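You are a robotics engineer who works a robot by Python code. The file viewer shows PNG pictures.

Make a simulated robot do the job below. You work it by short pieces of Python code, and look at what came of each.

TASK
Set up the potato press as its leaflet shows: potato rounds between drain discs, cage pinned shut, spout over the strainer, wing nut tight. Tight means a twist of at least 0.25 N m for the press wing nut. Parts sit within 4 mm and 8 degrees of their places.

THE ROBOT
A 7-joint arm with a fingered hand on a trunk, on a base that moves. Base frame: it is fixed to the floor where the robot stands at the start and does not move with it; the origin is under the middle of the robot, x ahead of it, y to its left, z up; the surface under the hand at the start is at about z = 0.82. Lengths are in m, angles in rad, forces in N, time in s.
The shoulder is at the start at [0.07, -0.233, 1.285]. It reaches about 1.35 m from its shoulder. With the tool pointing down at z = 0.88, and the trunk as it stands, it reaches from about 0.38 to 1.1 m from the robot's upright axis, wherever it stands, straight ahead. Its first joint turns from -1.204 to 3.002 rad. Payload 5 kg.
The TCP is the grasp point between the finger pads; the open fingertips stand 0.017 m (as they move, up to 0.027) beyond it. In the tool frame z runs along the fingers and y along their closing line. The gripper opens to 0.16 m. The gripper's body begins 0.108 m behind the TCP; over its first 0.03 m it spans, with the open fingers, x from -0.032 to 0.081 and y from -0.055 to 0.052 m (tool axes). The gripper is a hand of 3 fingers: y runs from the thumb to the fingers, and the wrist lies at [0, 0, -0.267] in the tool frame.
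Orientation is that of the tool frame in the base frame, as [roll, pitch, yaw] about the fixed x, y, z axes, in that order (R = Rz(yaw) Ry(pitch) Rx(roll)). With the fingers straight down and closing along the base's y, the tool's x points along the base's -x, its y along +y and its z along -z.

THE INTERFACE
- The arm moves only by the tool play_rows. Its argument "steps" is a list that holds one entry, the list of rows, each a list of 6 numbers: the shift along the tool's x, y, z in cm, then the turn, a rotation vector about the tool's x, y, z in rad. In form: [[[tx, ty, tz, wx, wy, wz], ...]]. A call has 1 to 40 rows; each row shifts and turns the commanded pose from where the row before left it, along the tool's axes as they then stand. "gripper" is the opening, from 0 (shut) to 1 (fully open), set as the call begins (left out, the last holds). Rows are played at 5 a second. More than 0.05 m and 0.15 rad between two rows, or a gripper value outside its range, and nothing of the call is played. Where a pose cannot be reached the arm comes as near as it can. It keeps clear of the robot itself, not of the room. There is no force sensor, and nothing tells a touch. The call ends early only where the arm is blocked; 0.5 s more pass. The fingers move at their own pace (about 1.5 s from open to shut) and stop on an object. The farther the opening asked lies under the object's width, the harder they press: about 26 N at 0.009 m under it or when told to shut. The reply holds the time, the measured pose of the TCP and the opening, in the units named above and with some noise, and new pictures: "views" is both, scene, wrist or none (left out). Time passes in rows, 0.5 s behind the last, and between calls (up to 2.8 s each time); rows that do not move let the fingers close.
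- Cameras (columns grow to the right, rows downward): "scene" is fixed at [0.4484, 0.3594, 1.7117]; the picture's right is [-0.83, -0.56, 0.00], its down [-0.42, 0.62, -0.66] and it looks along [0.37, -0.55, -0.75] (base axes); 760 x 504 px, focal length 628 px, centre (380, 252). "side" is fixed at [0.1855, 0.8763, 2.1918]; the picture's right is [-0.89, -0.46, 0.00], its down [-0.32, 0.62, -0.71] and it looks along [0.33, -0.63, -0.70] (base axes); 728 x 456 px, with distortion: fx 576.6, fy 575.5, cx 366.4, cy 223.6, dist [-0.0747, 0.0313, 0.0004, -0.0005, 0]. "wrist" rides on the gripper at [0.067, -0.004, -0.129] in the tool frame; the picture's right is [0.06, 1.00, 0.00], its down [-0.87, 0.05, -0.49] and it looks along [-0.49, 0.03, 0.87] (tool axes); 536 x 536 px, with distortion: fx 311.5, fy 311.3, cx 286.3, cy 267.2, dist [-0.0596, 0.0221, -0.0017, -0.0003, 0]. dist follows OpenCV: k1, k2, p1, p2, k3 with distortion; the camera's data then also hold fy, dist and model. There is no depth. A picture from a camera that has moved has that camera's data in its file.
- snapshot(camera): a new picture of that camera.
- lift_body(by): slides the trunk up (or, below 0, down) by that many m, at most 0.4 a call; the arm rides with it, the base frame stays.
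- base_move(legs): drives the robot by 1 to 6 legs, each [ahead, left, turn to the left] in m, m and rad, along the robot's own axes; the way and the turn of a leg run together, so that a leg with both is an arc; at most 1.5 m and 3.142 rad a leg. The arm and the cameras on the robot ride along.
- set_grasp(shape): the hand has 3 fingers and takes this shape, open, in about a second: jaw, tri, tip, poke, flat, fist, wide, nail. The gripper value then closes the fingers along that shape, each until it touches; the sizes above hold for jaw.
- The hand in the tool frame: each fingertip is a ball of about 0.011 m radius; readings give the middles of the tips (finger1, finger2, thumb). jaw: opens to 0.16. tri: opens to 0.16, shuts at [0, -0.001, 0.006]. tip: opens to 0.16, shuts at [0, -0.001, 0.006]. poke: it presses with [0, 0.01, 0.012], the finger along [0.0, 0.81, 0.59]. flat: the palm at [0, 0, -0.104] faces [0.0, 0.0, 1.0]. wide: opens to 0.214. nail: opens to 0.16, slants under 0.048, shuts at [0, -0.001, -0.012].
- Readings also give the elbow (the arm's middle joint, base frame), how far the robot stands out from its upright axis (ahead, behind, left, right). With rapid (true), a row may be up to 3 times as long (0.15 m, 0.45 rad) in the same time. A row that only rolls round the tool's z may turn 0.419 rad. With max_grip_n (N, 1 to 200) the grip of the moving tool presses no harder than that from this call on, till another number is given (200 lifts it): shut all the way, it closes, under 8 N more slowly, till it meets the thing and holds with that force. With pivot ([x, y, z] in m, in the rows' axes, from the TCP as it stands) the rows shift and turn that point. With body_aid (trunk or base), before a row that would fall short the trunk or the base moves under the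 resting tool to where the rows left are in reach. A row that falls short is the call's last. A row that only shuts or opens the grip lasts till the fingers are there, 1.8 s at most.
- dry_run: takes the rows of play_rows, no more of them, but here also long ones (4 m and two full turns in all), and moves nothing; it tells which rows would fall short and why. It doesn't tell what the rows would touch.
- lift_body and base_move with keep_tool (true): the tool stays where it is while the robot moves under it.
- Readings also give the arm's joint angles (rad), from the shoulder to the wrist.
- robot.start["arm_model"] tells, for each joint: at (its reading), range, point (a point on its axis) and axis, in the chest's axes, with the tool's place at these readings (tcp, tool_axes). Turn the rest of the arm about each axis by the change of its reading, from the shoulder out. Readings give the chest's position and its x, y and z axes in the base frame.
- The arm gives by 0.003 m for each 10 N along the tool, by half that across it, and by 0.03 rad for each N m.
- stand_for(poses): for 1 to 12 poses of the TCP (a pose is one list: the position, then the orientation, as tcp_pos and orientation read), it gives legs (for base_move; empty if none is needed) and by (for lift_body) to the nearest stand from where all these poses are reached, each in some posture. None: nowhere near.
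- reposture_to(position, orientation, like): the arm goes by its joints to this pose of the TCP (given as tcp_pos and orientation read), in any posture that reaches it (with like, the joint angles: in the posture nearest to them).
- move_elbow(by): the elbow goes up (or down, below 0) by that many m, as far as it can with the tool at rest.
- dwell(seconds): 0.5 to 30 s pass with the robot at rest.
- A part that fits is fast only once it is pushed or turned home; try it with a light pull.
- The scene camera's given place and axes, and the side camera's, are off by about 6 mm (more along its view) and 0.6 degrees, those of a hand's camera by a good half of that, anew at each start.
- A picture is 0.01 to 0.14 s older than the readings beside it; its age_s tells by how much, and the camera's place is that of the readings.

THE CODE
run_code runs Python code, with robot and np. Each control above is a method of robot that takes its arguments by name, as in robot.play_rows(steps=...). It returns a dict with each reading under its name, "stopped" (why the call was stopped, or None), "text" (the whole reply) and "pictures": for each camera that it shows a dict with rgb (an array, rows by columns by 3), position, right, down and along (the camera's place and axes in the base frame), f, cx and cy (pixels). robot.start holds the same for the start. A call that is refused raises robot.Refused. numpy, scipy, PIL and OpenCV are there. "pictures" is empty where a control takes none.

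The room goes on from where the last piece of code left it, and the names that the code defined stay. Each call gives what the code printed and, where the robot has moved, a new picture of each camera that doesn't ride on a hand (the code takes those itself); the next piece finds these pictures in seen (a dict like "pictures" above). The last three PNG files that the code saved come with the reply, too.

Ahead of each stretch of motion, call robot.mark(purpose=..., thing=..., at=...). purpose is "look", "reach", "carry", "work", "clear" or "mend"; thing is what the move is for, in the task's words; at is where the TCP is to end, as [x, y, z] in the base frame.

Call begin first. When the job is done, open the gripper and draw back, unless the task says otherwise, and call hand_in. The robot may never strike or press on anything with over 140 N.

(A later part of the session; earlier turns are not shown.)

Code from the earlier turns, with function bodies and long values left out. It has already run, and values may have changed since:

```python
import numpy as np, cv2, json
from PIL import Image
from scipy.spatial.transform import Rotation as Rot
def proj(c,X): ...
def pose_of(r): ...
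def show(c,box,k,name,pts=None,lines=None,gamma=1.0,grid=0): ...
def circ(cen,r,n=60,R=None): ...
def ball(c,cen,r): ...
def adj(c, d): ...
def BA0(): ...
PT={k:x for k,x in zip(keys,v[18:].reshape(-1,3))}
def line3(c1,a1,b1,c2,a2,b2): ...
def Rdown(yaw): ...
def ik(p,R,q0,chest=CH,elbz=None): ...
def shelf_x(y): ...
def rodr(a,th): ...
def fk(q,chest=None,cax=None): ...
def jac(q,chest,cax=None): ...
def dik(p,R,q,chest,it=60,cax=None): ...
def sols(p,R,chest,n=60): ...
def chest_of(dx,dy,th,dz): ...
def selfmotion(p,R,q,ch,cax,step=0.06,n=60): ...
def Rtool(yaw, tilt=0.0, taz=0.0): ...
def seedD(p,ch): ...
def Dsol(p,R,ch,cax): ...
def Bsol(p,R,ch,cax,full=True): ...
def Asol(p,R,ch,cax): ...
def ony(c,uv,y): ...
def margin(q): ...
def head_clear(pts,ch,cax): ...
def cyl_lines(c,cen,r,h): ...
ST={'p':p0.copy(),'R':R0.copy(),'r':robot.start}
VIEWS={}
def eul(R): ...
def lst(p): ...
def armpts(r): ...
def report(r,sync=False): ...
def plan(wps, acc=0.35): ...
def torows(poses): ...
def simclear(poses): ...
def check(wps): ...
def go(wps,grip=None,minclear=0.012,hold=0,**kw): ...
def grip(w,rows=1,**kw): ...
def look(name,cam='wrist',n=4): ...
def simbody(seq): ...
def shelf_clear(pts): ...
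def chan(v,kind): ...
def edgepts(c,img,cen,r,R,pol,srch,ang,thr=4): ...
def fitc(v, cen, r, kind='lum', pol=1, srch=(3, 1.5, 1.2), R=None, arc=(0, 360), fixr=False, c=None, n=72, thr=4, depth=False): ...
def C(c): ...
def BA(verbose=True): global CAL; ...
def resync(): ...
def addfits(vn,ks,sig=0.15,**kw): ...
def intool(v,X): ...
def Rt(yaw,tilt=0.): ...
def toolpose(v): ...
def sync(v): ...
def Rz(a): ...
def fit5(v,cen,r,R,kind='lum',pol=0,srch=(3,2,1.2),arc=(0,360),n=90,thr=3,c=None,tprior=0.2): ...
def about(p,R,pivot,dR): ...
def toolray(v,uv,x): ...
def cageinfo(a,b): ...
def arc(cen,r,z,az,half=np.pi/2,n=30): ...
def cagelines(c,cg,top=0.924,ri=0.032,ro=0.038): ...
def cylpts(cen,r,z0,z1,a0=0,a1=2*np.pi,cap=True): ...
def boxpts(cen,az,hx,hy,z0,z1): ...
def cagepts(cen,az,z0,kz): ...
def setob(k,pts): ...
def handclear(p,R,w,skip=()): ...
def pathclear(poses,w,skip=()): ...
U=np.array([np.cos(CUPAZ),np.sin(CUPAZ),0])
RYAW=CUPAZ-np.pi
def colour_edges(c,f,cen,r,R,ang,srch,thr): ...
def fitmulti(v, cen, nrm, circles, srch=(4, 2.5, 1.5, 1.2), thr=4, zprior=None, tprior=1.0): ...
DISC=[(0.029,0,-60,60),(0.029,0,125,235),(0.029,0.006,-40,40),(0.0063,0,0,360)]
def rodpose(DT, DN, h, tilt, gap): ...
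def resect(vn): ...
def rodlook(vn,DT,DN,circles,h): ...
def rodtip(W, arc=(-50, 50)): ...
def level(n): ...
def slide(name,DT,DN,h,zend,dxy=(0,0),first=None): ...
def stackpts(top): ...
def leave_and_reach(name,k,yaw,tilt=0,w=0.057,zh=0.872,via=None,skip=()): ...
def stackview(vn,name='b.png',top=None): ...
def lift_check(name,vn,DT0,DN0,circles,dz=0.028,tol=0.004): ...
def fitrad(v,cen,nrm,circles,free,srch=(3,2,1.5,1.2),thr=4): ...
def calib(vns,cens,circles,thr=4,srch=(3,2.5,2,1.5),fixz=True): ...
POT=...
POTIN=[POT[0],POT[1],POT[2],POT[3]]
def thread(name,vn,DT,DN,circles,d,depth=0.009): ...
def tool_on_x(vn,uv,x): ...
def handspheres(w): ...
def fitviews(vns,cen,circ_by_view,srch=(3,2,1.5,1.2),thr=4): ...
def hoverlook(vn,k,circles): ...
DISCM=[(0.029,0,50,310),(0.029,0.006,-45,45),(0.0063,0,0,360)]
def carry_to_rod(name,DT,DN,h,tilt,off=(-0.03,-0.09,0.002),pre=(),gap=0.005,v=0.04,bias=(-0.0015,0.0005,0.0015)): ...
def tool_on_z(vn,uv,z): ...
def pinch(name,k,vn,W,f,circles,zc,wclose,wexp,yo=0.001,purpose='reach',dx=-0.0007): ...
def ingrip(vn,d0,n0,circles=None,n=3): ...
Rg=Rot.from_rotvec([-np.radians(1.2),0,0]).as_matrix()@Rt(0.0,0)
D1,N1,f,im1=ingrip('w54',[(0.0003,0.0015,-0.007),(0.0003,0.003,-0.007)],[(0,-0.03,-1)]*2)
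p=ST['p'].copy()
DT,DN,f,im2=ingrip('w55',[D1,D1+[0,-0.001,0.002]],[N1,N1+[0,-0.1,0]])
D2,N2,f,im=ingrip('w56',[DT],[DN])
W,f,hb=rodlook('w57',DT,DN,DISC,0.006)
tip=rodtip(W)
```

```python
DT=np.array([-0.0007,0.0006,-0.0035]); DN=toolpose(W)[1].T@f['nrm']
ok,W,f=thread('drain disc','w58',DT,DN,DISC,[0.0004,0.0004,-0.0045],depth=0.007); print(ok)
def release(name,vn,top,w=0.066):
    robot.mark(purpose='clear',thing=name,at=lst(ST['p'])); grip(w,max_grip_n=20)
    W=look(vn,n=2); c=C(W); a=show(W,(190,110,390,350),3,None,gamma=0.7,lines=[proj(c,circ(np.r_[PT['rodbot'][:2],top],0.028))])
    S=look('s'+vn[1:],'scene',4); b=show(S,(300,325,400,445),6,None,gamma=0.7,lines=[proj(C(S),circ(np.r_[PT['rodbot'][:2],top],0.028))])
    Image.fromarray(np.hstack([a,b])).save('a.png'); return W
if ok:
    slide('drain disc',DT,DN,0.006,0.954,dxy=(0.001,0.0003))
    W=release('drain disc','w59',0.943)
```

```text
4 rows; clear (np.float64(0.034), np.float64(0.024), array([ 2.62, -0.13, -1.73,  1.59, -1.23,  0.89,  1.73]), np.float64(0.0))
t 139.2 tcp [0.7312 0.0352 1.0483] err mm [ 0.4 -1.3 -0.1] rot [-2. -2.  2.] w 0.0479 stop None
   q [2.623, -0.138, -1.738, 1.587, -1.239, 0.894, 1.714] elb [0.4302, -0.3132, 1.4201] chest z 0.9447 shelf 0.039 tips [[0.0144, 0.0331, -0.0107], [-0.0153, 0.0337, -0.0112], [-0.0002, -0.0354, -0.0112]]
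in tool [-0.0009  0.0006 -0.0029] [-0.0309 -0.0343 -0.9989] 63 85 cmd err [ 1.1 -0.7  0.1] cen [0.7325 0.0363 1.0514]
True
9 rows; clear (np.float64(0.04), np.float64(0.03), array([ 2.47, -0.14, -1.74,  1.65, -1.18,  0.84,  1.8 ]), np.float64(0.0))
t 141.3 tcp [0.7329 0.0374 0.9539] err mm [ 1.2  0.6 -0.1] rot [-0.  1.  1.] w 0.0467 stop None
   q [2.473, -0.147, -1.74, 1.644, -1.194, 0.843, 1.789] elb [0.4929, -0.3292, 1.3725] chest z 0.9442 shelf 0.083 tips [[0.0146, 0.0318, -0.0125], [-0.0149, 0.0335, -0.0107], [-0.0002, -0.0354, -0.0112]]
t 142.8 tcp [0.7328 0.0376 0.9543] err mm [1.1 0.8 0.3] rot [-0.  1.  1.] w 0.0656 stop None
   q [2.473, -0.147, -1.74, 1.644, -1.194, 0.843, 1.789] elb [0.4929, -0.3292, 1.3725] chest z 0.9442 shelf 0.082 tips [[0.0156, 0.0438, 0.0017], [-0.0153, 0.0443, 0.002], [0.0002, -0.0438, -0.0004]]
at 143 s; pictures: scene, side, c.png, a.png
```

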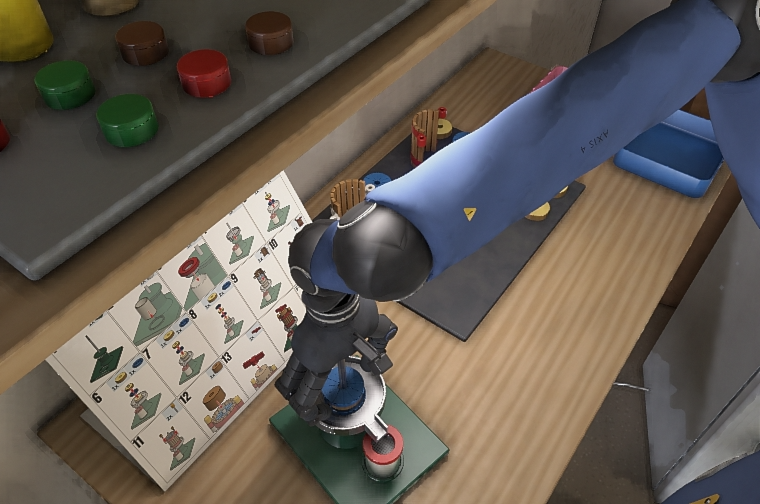

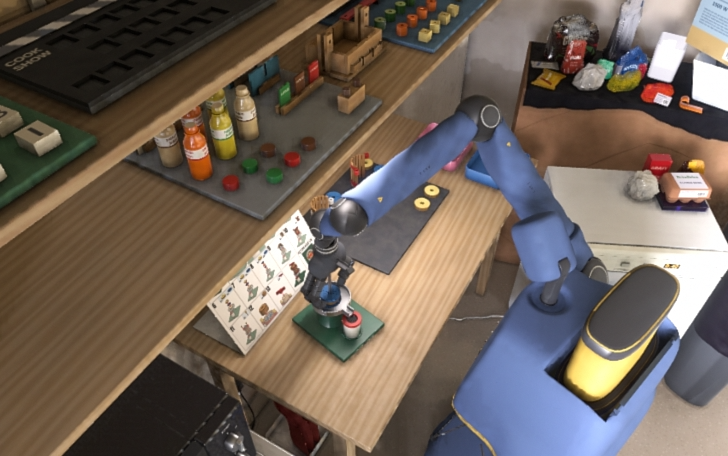

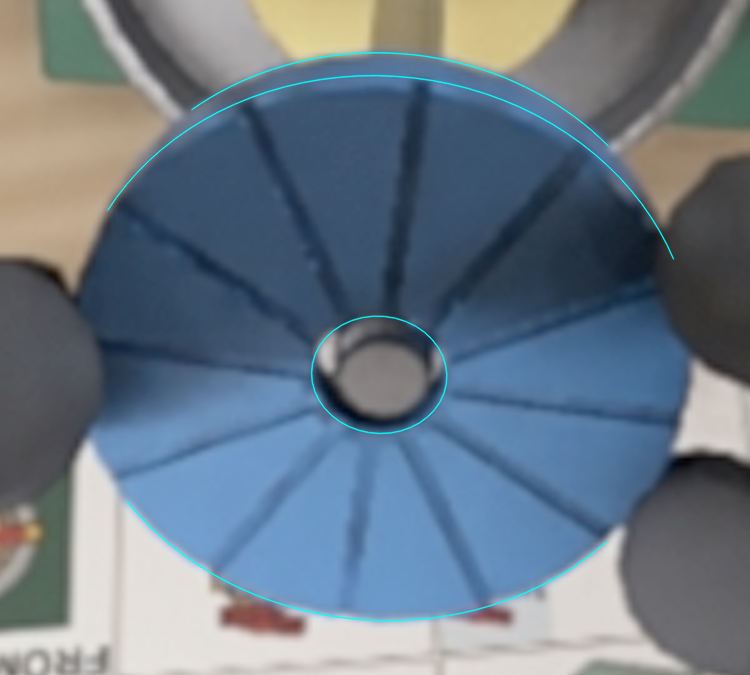

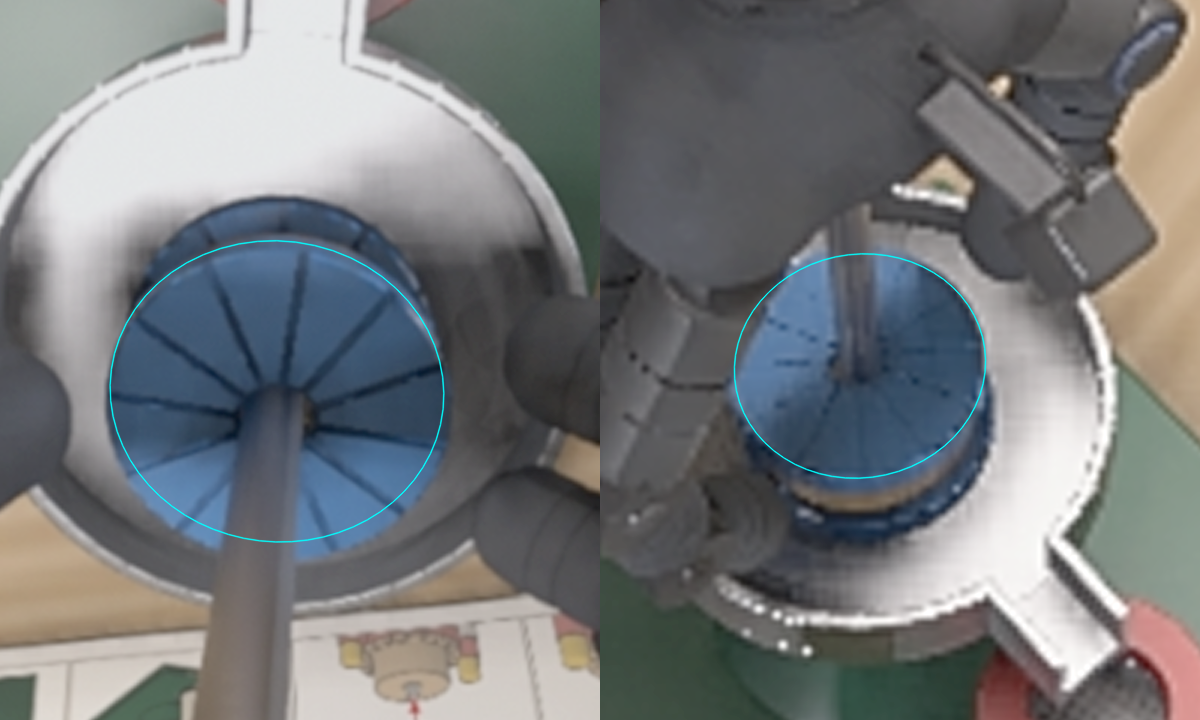

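```python
print(fitviews(['w59','s59'],[0.733,0.036,0.945],[[(0.029,0,70,160),(0.029,0,200,290)],[(0.029,0,80,165),(0.029,0.006,-30,40)]]))
TOP=0.945; setob('stack',stackpts(TOP)); sync(VIEWS['w59'])
leave_and_reach('potato round','potB',-0.95,0,w=0.055,via=[([0.665,-0.10,0.97],Rt(-0.4,0),0.048,0.06)],skip=('potB',))
W,f=hoverlook('w60','potB',POT); print(f['cen'])
stackview('s60',top=0.945);
```

```text
(array([0.7345, 0.0361, 0.9444]), 0.23, 56)
hand (0.009, 'rod', 0)
21 rows; clear (np.float64(0.083), np.float64(0.083), array([ 2.39,  0.7 , -2.07,  1.99, -1.38,  0.58,  1.8 ]), np.float64(0.0))
t 147.8 tcp [ 0.6897 -0.5226  0.8722] err mm [-3.2 -0.8  0.2] rot [ 0. -5. -3.] w 0.0553 stop None
   q [2.501, 0.648, -2.227, 2.011, -1.25, 0.618, 1.836] elb [0.2991, -0.7234, 1.3072] chest z 0.9456 shelf 0.156 tips [[0.0152, 0.0383, -0.0053], [-0.0146, 0.0381, -0.0054], [0.0002, -0.0398, -0.0089]]
tool [ 0.6904 -0.5233  0.8726] [-2.5 -1.4  0.6] part off [0.4 0.1 2.6] 0.17 64 72
[ 0.6941 -0.5211  0.8485]
at 148 s; pictures: scene, side, a.png, b.png
```

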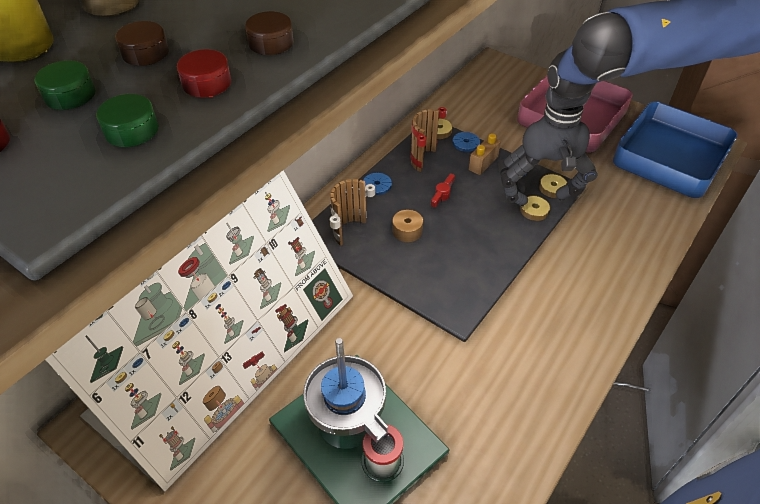

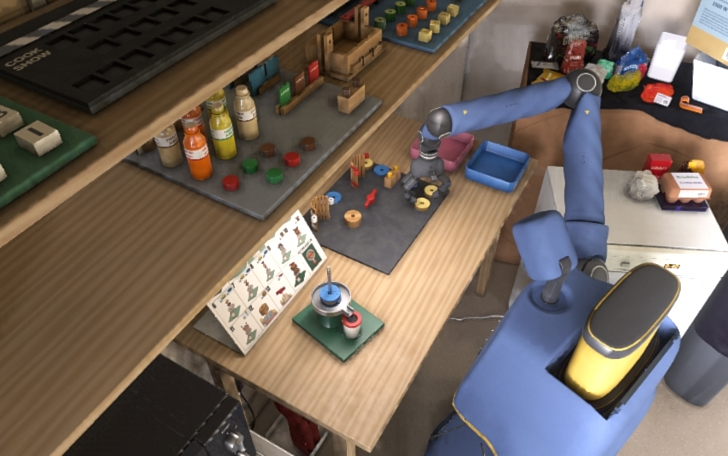

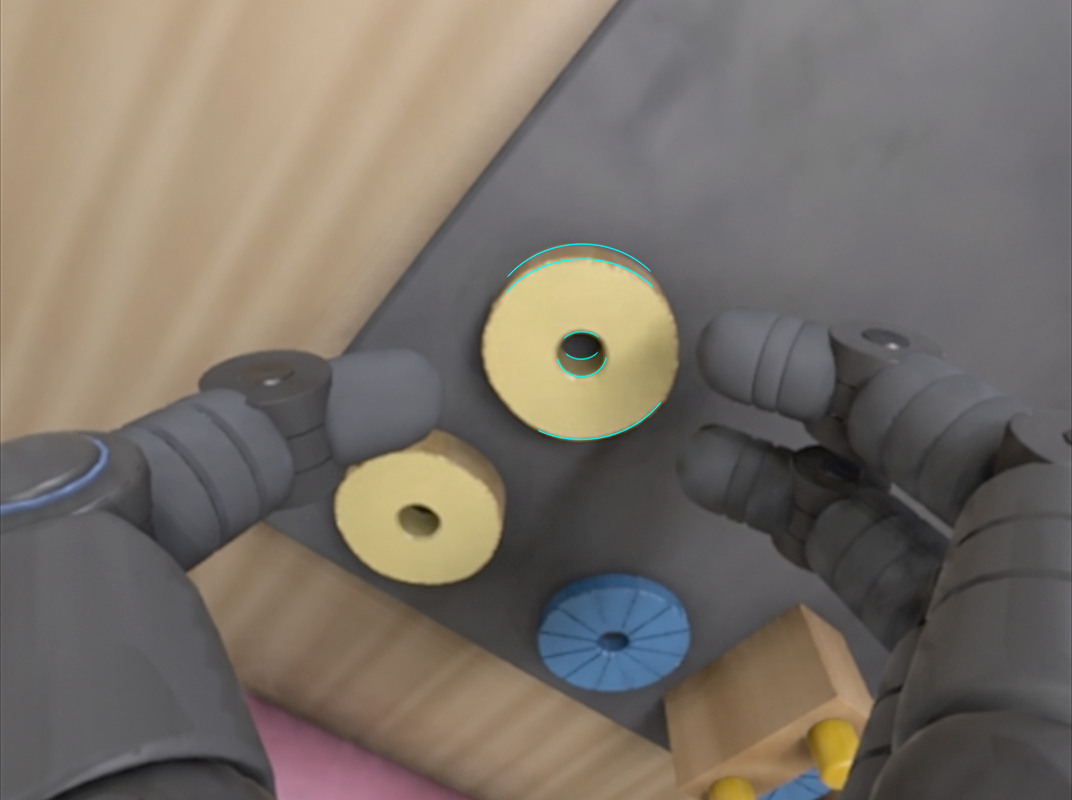

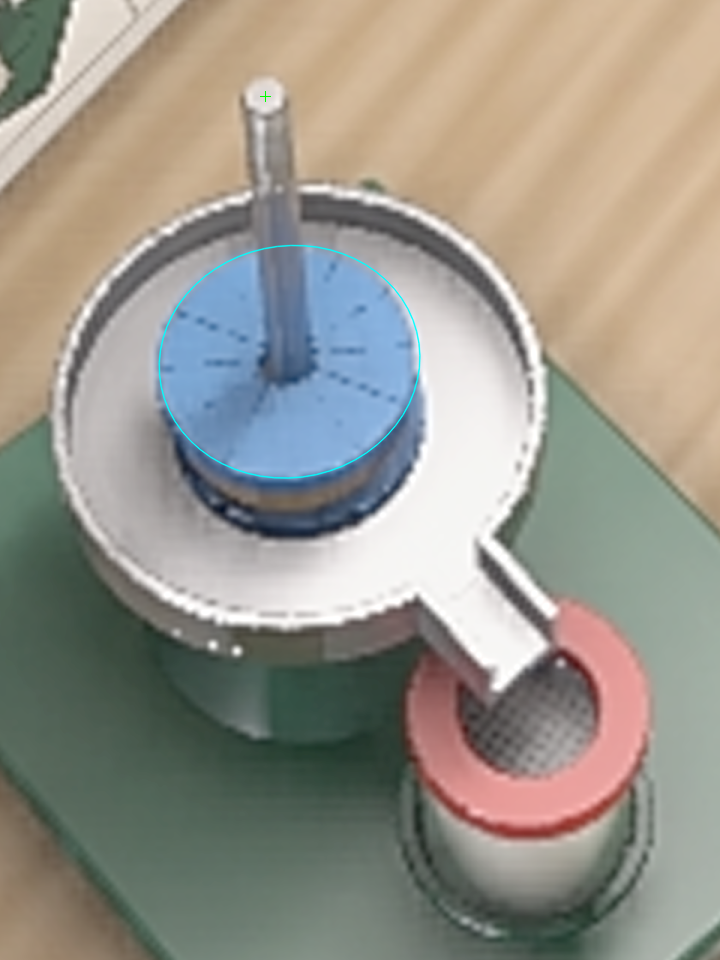

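```python
HP=0.013
PT['potB'][2]=0.8475
ok,DT0,DN0=pinch('potato round','potB','w61',W,f,POT,0.8335,0.036,0.0455,yo=0.0005,dx=0)
if ok:
    setob('potB',None)
    ok,DT,DN=lift_check('potato round','w62',DT0,DN0,POT,dz=0.02)
print(ok)
if ok:
    sync(VIEWS['w62'])
    carry_to_rod('potato round',DT,DN,HP,8,off=(-0.015,-0.09,0.002),pre=[(ST['p']+[0,0.02,0.04],ST['R'],0.02,0.04)],v=0.045)
    W,f,hb=rodlook('w63',DT,DN,POT,HP); tip=rodtip(W)
    if tip is not None: print('d',((tip-hb)*1000).round(1))
```

```text
5 rows; clear (np.float64(0.162), np.float64(0.162), array([ 2.45,  0.65, -2.24,  2.03, -1.21,  0.57,  1.86]), np.float64(0.0))
t 149.1 tcp [ 0.6942 -0.5198  0.8376] err mm [0.5 1.6 4.1] rot [-3. -6. -2.] w 0.055 stop None
   q [2.454, 0.646, -2.236, 2.028, -1.215, 0.564, 1.864] elb [0.3208, -0.7256, 1.289] chest z 0.9446 shelf 0.182 tips [[0.0149, 0.0384, -0.0069], [-0.0146, 0.0381, -0.0054], [0.0001, -0.0396, -0.0093]]
t 150.2 tcp [ 0.6937 -0.5198  0.8329] err mm [-0.   1.6 -0.6] rot [-1. -2.  0.] w 0.0469 stop None
   q [2.45, 0.648, -2.236, 2.032, -1.211, 0.56, 1.868] elb [0.3217, -0.7308, 1.2877] chest z 0.9442 shelf 0.185 tips [[0.0151, 0.0325, -0.011], [-0.0154, 0.0325, -0.0114], [0.0002, -0.035, -0.012]]
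pinched [ 0.6945 -0.5204  0.8335] [ 0.6951 -0.5201  0.8479] [-0.0001  0.0007 -0.0144] [-0.01   -0.0351 -0.9993] 68 73
3 rows; clear (np.float64(0.17), np.float64(0.17), array([ 2.47,  0.65, -2.23,  2.01, -1.23,  0.6 ,  1.84]), np.float64(0.0))
t 151.3 tcp [ 0.6929 -0.5198  0.8529] err mm [-0.8  1.6 -0.6] rot [ 1. -6. -3.] w 0.0476 stop None
   q [2.471, 0.649, -2.225, 2.021, -1.234, 0.586, 1.854] elb [0.3142, -0.7256, 1.2953] chest z 0.9442 shelf 0.171 tips [[0.0151, 0.0325, -0.011], [-0.0151, 0.0343, -0.0109], [0.0002, -0.0349, -0.0124]]
in tool [ 0.0001  0.001  -0.0166] [-0.0038  0.003  -1.    ] 0.21 68 74 w 0.0476
True
hand (0.0324, 'potA', 0)
21 rows; clear (np.float64(0.037), np.float64(0.023), array([ 2.66, -0.12, -1.78,  1.6 , -1.14,  0.92,  1.77]), np.float64(0.0))
t 156.8 tcp [0.7334 0.0375 1.0552] err mm [1.9 1.9 0.9] rot [-2. -3. -0.] w 0.0476 stop None
   q [2.662, -0.124, -1.78, 1.604, -1.133, 0.918, 1.773] elb [0.4114, -0.3121, 1.4327] chest z 0.9445 shelf 0.038 tips [[0.0151, 0.0325, -0.011], [-0.0151, 0.0343, -0.0109], [0.0002, -0.0349, -0.0124]]
tool [0.734  0.0382 1.0545] [2.5 2.6 0.2]
part [0.7326 0.0398 1.0703] [-0.139   0.0449  0.9893] 0.22 59 71 in tool [-0.0005  0.0013 -0.0159] was [ 0.0001  0.001  -0.0166] 
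underside - rod tip mm [1.8 3.1 6.2]
strainer off [1.2 0.8 0. ] 50
tip off mm [ 1.7 -0.4  0. ] 7 0.28
d [-0.2 -3.4 -6.2]
at 157 s; pictures: scene, side, c.png, a.png, b.png
```

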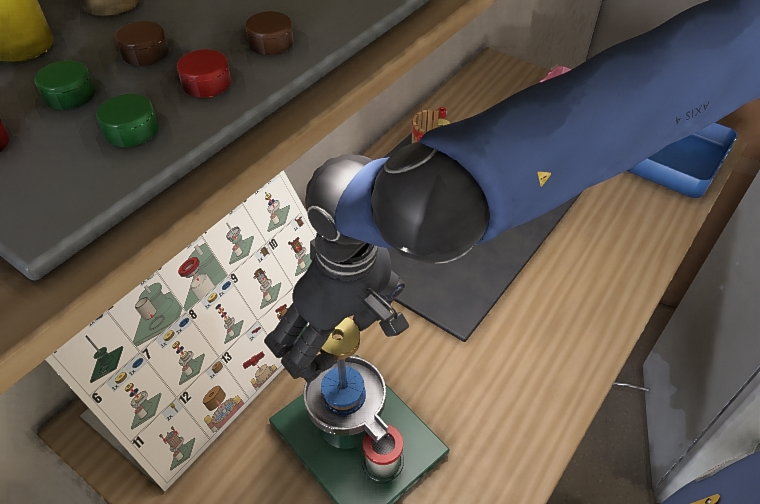

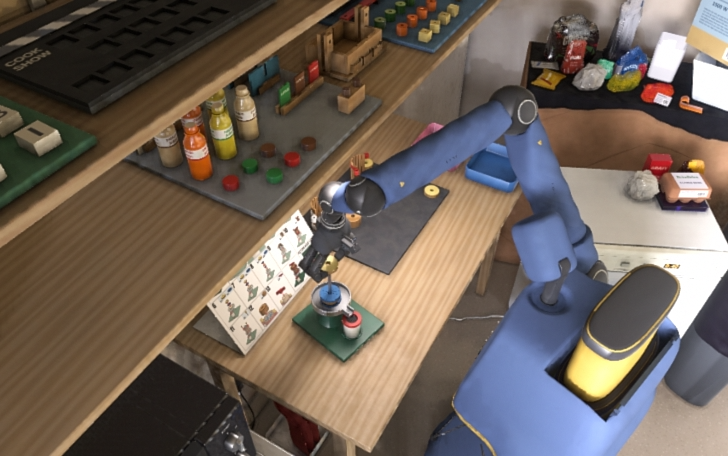

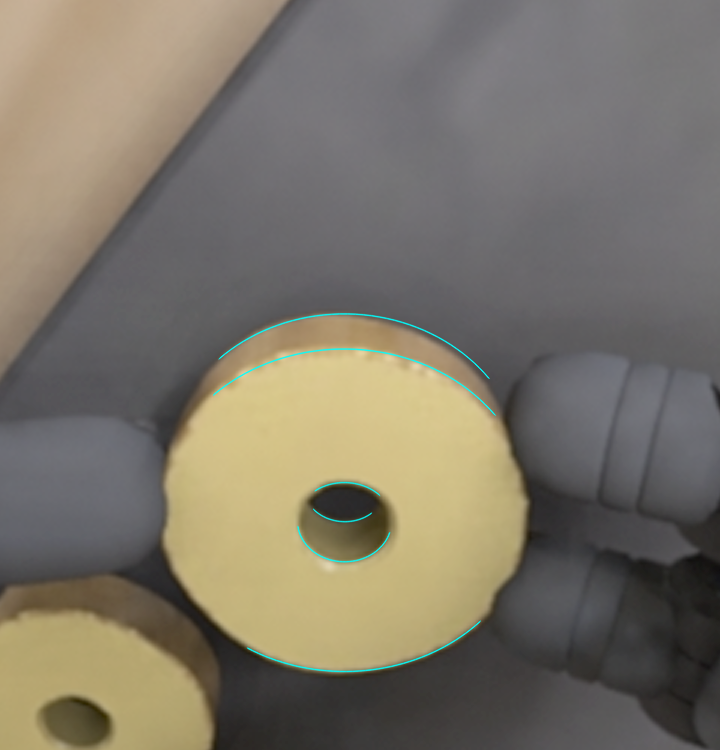

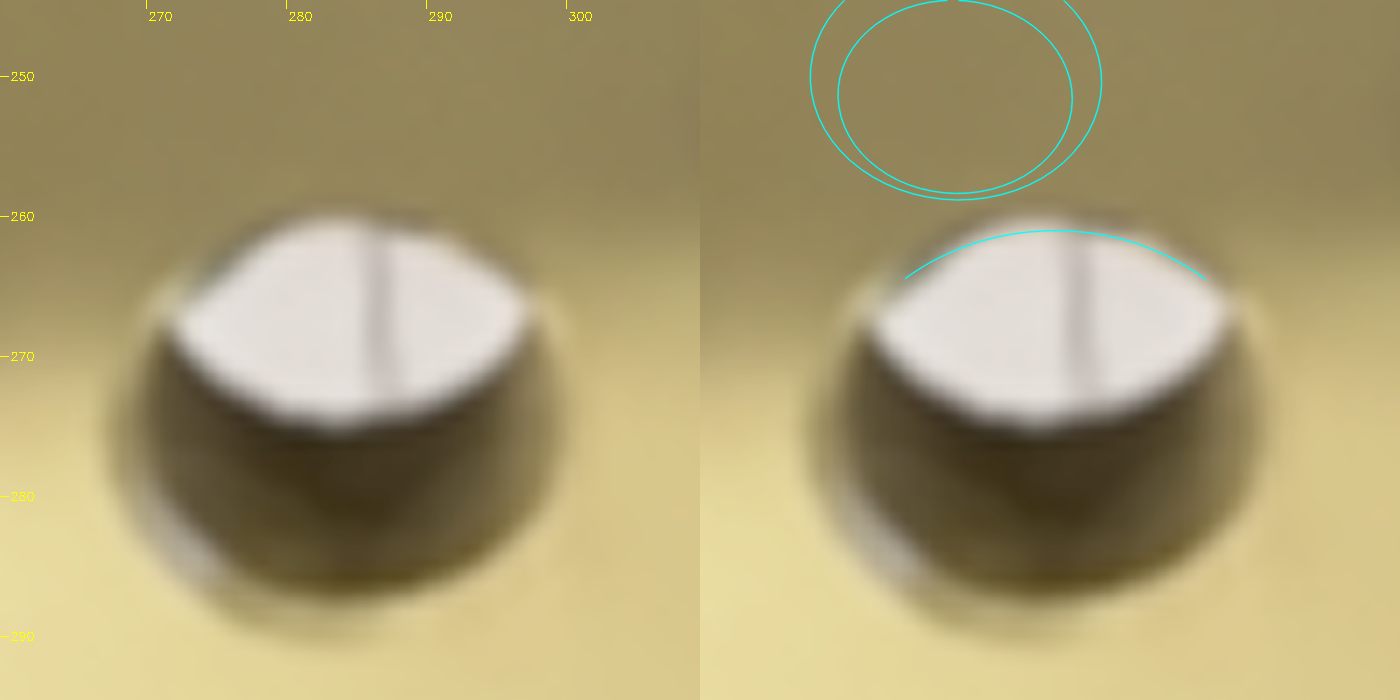

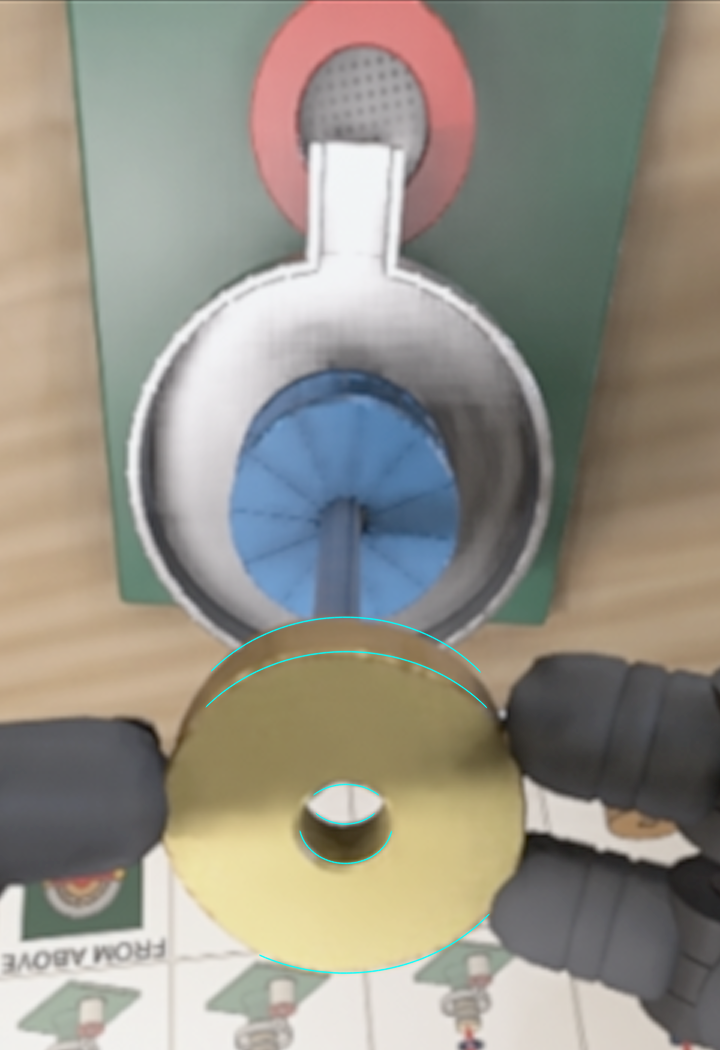

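```python
DT=np.array([-0.0005,0.0012,-0.0155]); DN=toolpose(W)[1].T@f['nrm']
p=ST['p'].copy(); robot.mark(purpose='carry',thing='potato round',at=lst(np.r_[PT['rodtop'][:2],0.954]))
go([(p+[-0.0008,-0.0028,-0.004],ST['R'],0.003)],hold=1)
W,f,hb=rodlook('w64',DT,DN,POT,HP); tip=rodtip(W); d=tip-hb; print('d',(d*1000).round(1))
```

```text
2 rows; clear (np.float64(0.04), np.float64(0.026), array([ 2.65, -0.11, -1.77,  1.62, -1.13,  0.91,  1.79]), np.float64(0.0))
t 157.6 tcp [0.7321 0.0346 1.0501] err mm [ 1.4  1.8 -0.2] rot [-2. -3. -0.] w 0.0476 stop None
   q [2.655, -0.119, -1.777, 1.616, -1.133, 0.909, 1.778] elb [0.4119, -0.319, 1.4316] chest z 0.9445 shelf 0.041 tips [[0.0151, 0.0325, -0.011], [-0.0151, 0.0343, -0.0109], [0.0002, -0.0349, -0.0124]]
tool [0.7327 0.0344 1.05  ] [ 2.   1.7 -0.3]
part [0.7313 0.036  1.066 ] [-0.1346  0.0386  0.9901] 0.22 58 69 in tool [-0.0005  0.0012 -0.016 ] was [-0.0005  0.0012 -0.0155] 
underside - rod tip mm [ 0.4 -0.7  1.8]
strainer off [ 0.5 -0.5  0. ] 49
tip off mm [-0.2 -0.4  0. ] 17 0.08
d [-0.6  0.3 -1.8]
at 158 s; pictures: scene, side, a.png, b.png
```

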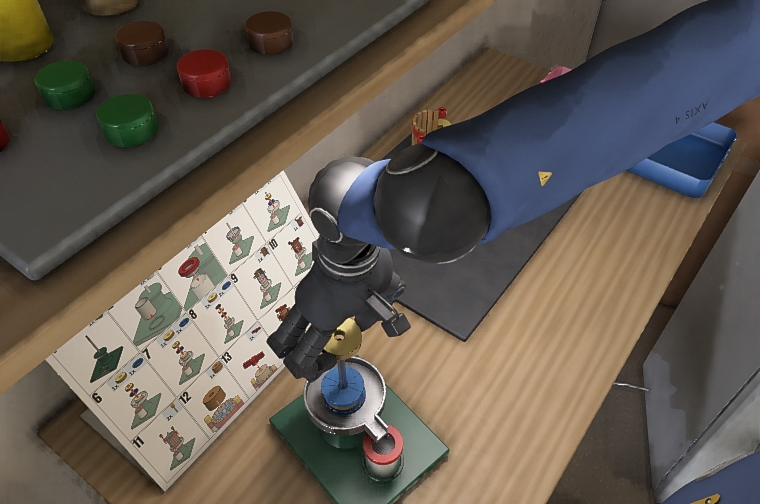

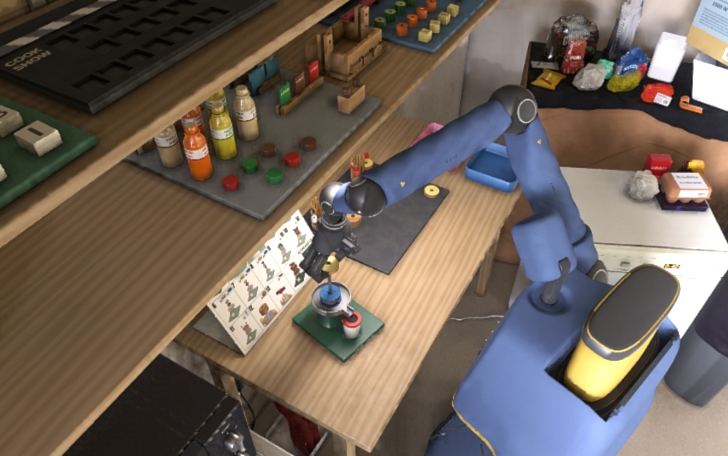

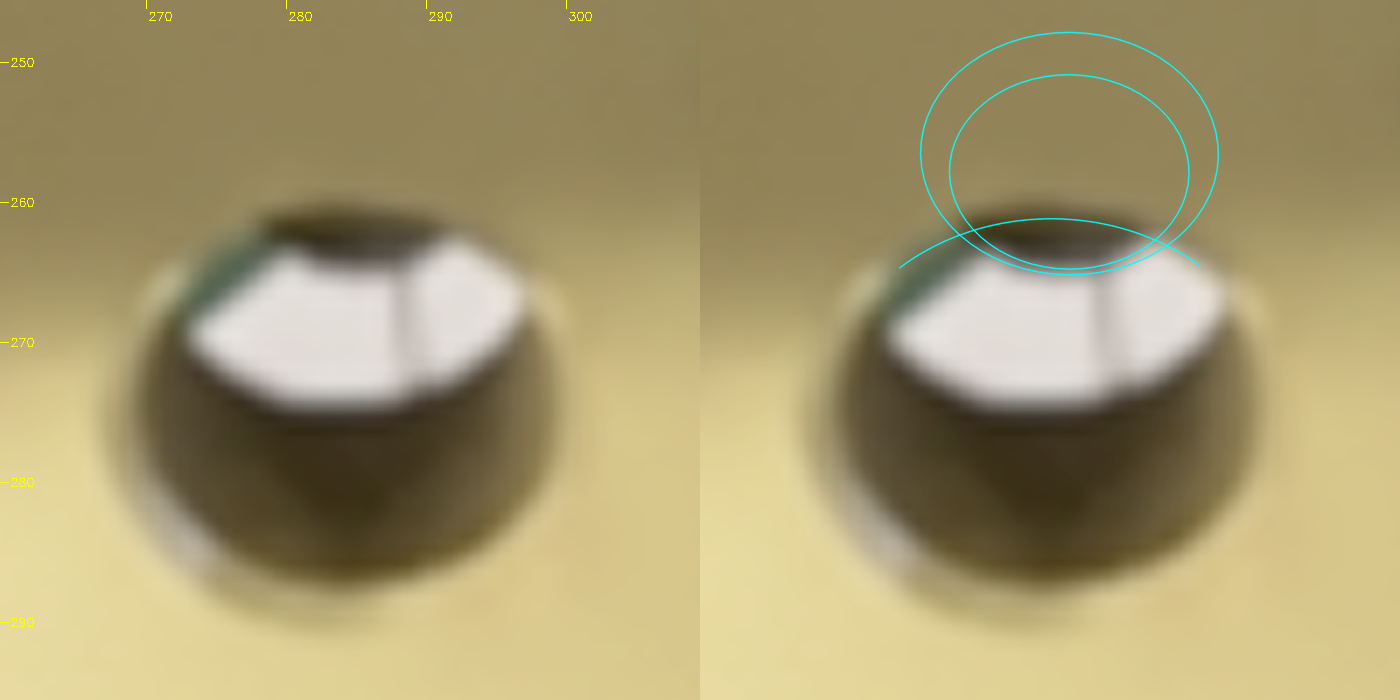

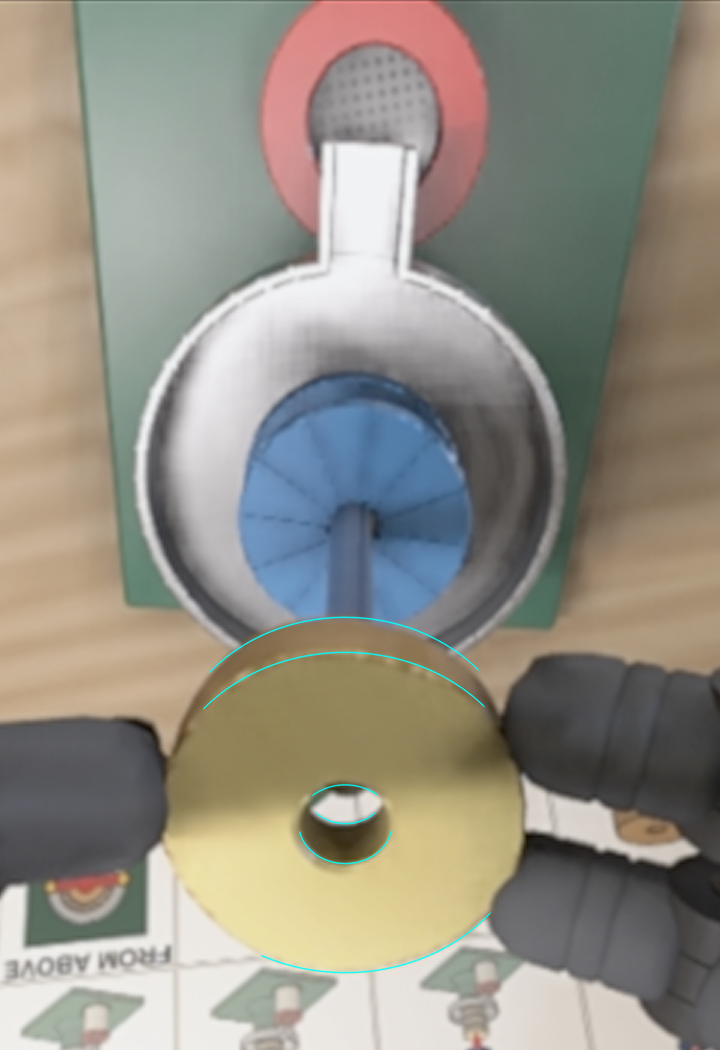

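```python
slide('potato round',DT,DN,HP,0.953,dxy=(0.001,0.0),first=[-0.0003,0.0003,-0.002])
W=look('w65',n=2); p,R=toolpose(W); f=fitmulti(W,p+R@DT,R@DN,POTIN,zprior=0.7,tprior=20); print(p,intool(W,f['cen']),f['cen'],f['n'],f['tot'])
W=release('potato round','w66',0.960)
```

```text
11 rows; clear (np.float64(0.042), np.float64(0.029), array([ 2.49, -0.11, -1.78,  1.68, -1.08,  0.86,  1.86]), np.float64(0.0))
t 160.2 tcp [0.7314 0.0364 0.9537] err mm [1.3 2.9 0.7] rot [ 1. -2. -1.] w 0.0476 stop None
   q [2.492, -0.117, -1.78, 1.677, -1.07, 0.866, 1.859] elb [0.4853, -0.3451, 1.3806] chest z 0.9445 shelf 0.081 tips [[0.0151, 0.0325, -0.011], [-0.0151, 0.0343, -0.0109], [0.0002, -0.0349, -0.0124]]
[0.7305 0.0371 0.953 ] [-0.001   0.0001 -0.0145] [0.7316 0.0368 0.9675] 45 56
t 161.7 tcp [0.7317 0.0364 0.9538] err mm [1.6 2.9 0.8] rot [ 2. -0. -3.] w 0.0658 stop None
   q [2.492, -0.117, -1.78, 1.676, -1.07, 0.866, 1.859] elb [0.4853, -0.3451, 1.3806] chest z 0.9444 shelf 0.081 tips [[0.0145, 0.0428, 0.0026], [-0.0149, 0.0446, 0.0019], [-0.0007, -0.0442, -0.0003]]
at 162 s; pictures: scene, side, a.png
```

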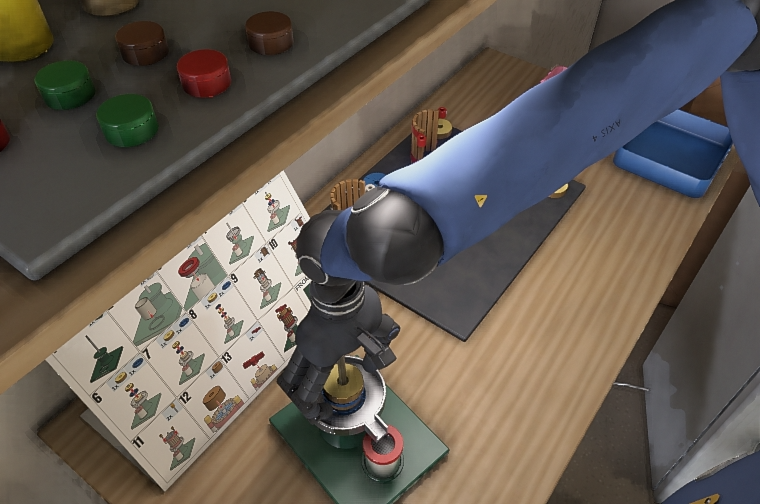

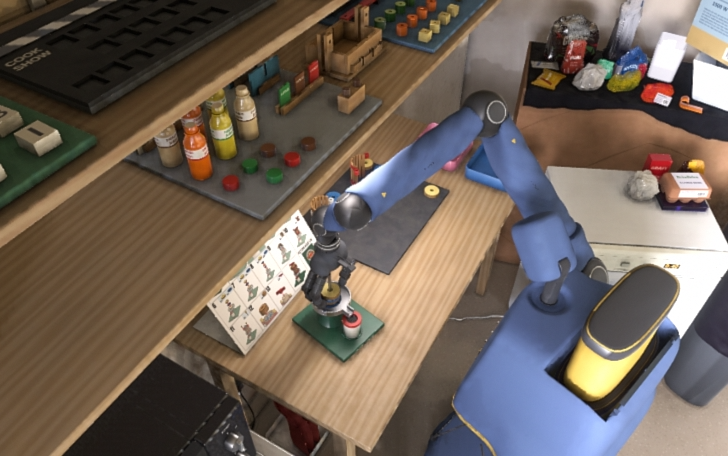

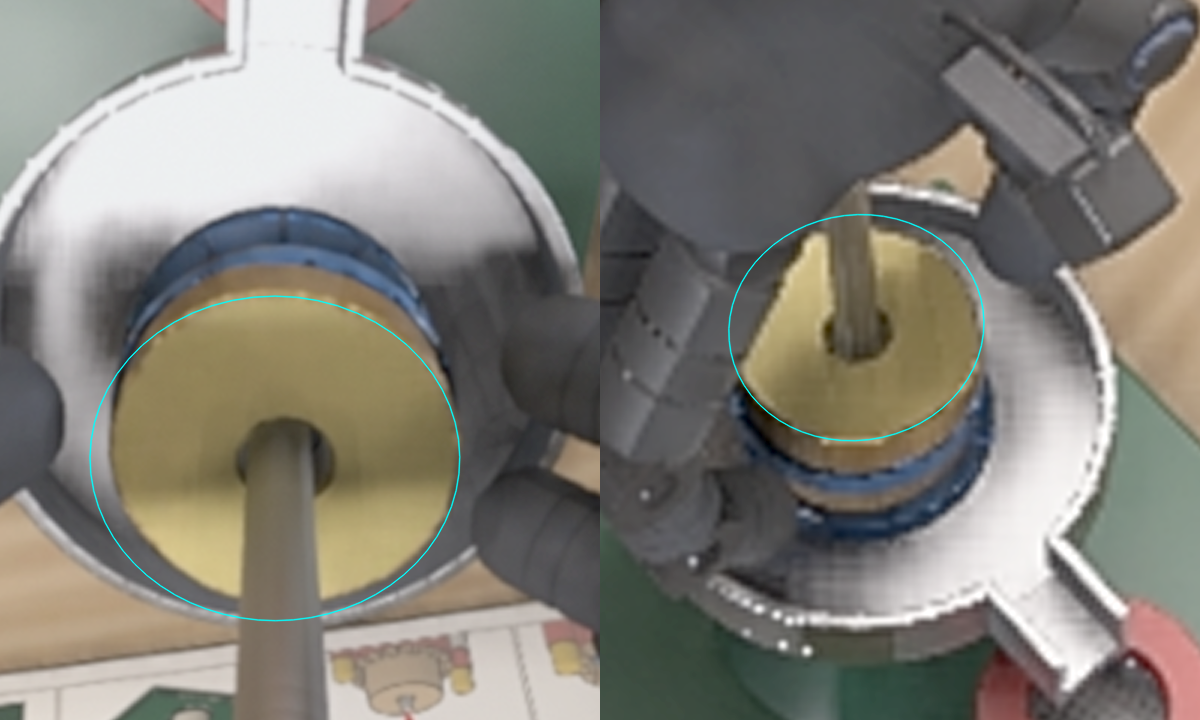

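```python
TOP=0.958; setob('stack',stackpts(TOP)); sync(VIEWS['w66'])
def leave_and_reach(name,k,yaw,tilt,w=0.056,zh=0.870,via=None,skip=(),up=0.018,back=0.065,zvia=0.045,dry=False,Rg=None):
    p=ST['p'].copy(); R=ST['R'].copy(); Rg=Rt(yaw,tilt) if Rg is None else Rg; hov=np.r_[PT[k][:2],zh]-Rg[:,1]*0.001
    wps=[(p+U*0.012+[0,0,up],R,0.012,0.01),(p+U*back+[0,0,up+0.004],R,0.028,0.03)]
    wps+=via if via is not None else [([0.668,-0.10,p[2]+up],Rt(RYAW*0.7+yaw*0.3),0.048,0.06)]
    wps+=[(hov+[0,0,zvia],Rg,0.048,0.03),(hov,Rg,0.018)]
    poses=plan(wps); pc=[handclear(a,b,max(w,0.066-0.004*i),skip) for i,(a,b) in enumerate(poses)]; print('hand',pc[:6],min(pc[6:],key=lambda x:x[0]))
    if dry: print(len(poses),simclear(poses)); return
    if min(x[0] for x in pc)<0.0015: print(pc); raise RuntimeError('hand too near')
    robot.mark(purpose='reach',thing=name,at=lst(hov)); go(wps,grip=w,hold=1)
leave_and_reach('drain disc','disc1',0.2,0,skip=('disc1',),dry=True)
```

```text
hand [(0.0047, 'stack'), (0.0073, 'stack'), (0.0133, 'stack'), (0.0226, 'stack'), (0.0157, 'stack'), (0.0183, 'rod')] (0.0302, 'holder')
23 (np.float64(0.077), np.float64(0.077), array([ 2.5 ,  0.52, -2.47,  1.73, -1.11,  0.71,  0.47]), np.float64(0.0))
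at 162 s; pictures: none, as the robot has not moved
```

```python
leave_and_reach('drain disc','disc1',0.2,0,skip=('disc1',))
W,f=hoverlook('w67','disc1',DISCM); print(f['cen'])
stackview('s67',top=0.958);
```

```text
hand [(0.0047, 'stack'), (0.0073, 'stack'), (0.0133, 'stack'), (0.0226, 'stack'), (0.0157, 'stack'), (0.0183, 'rod')] (0.0302, 'holder')
23 rows; clear (np.float64(0.077), np.float64(0.077), array([ 2.5 ,  0.52, -2.47,  1.73, -1.11,  0.71,  0.47]), np.float64(0.0))
t 166.7 tcp [ 0.7816 -0.609   0.8688] err mm [ 0.2 -0.4 -1.2] rot [ 0. -5. -1.] w 0.0559 stop None
   q [2.443, 0.569, -2.356, 1.717, -1.236, 0.654, 0.436] elb [0.3509, -0.7014, 1.2998] chest z 0.9448 shelf 0.141 tips [[0.015, 0.0379, -0.0057], [-0.0151, 0.0393, -0.0047], [0.0001, -0.0395, -0.0064]]
tool [ 0.7799 -0.609   0.8708] [-1.5 -0.5  0.8] part off [-0.2  0.5  0.9] 0.24 93 106
[ 0.781  -0.6071  0.8408]
at 167 s; pictures: scene, side, a.png, b.png
```

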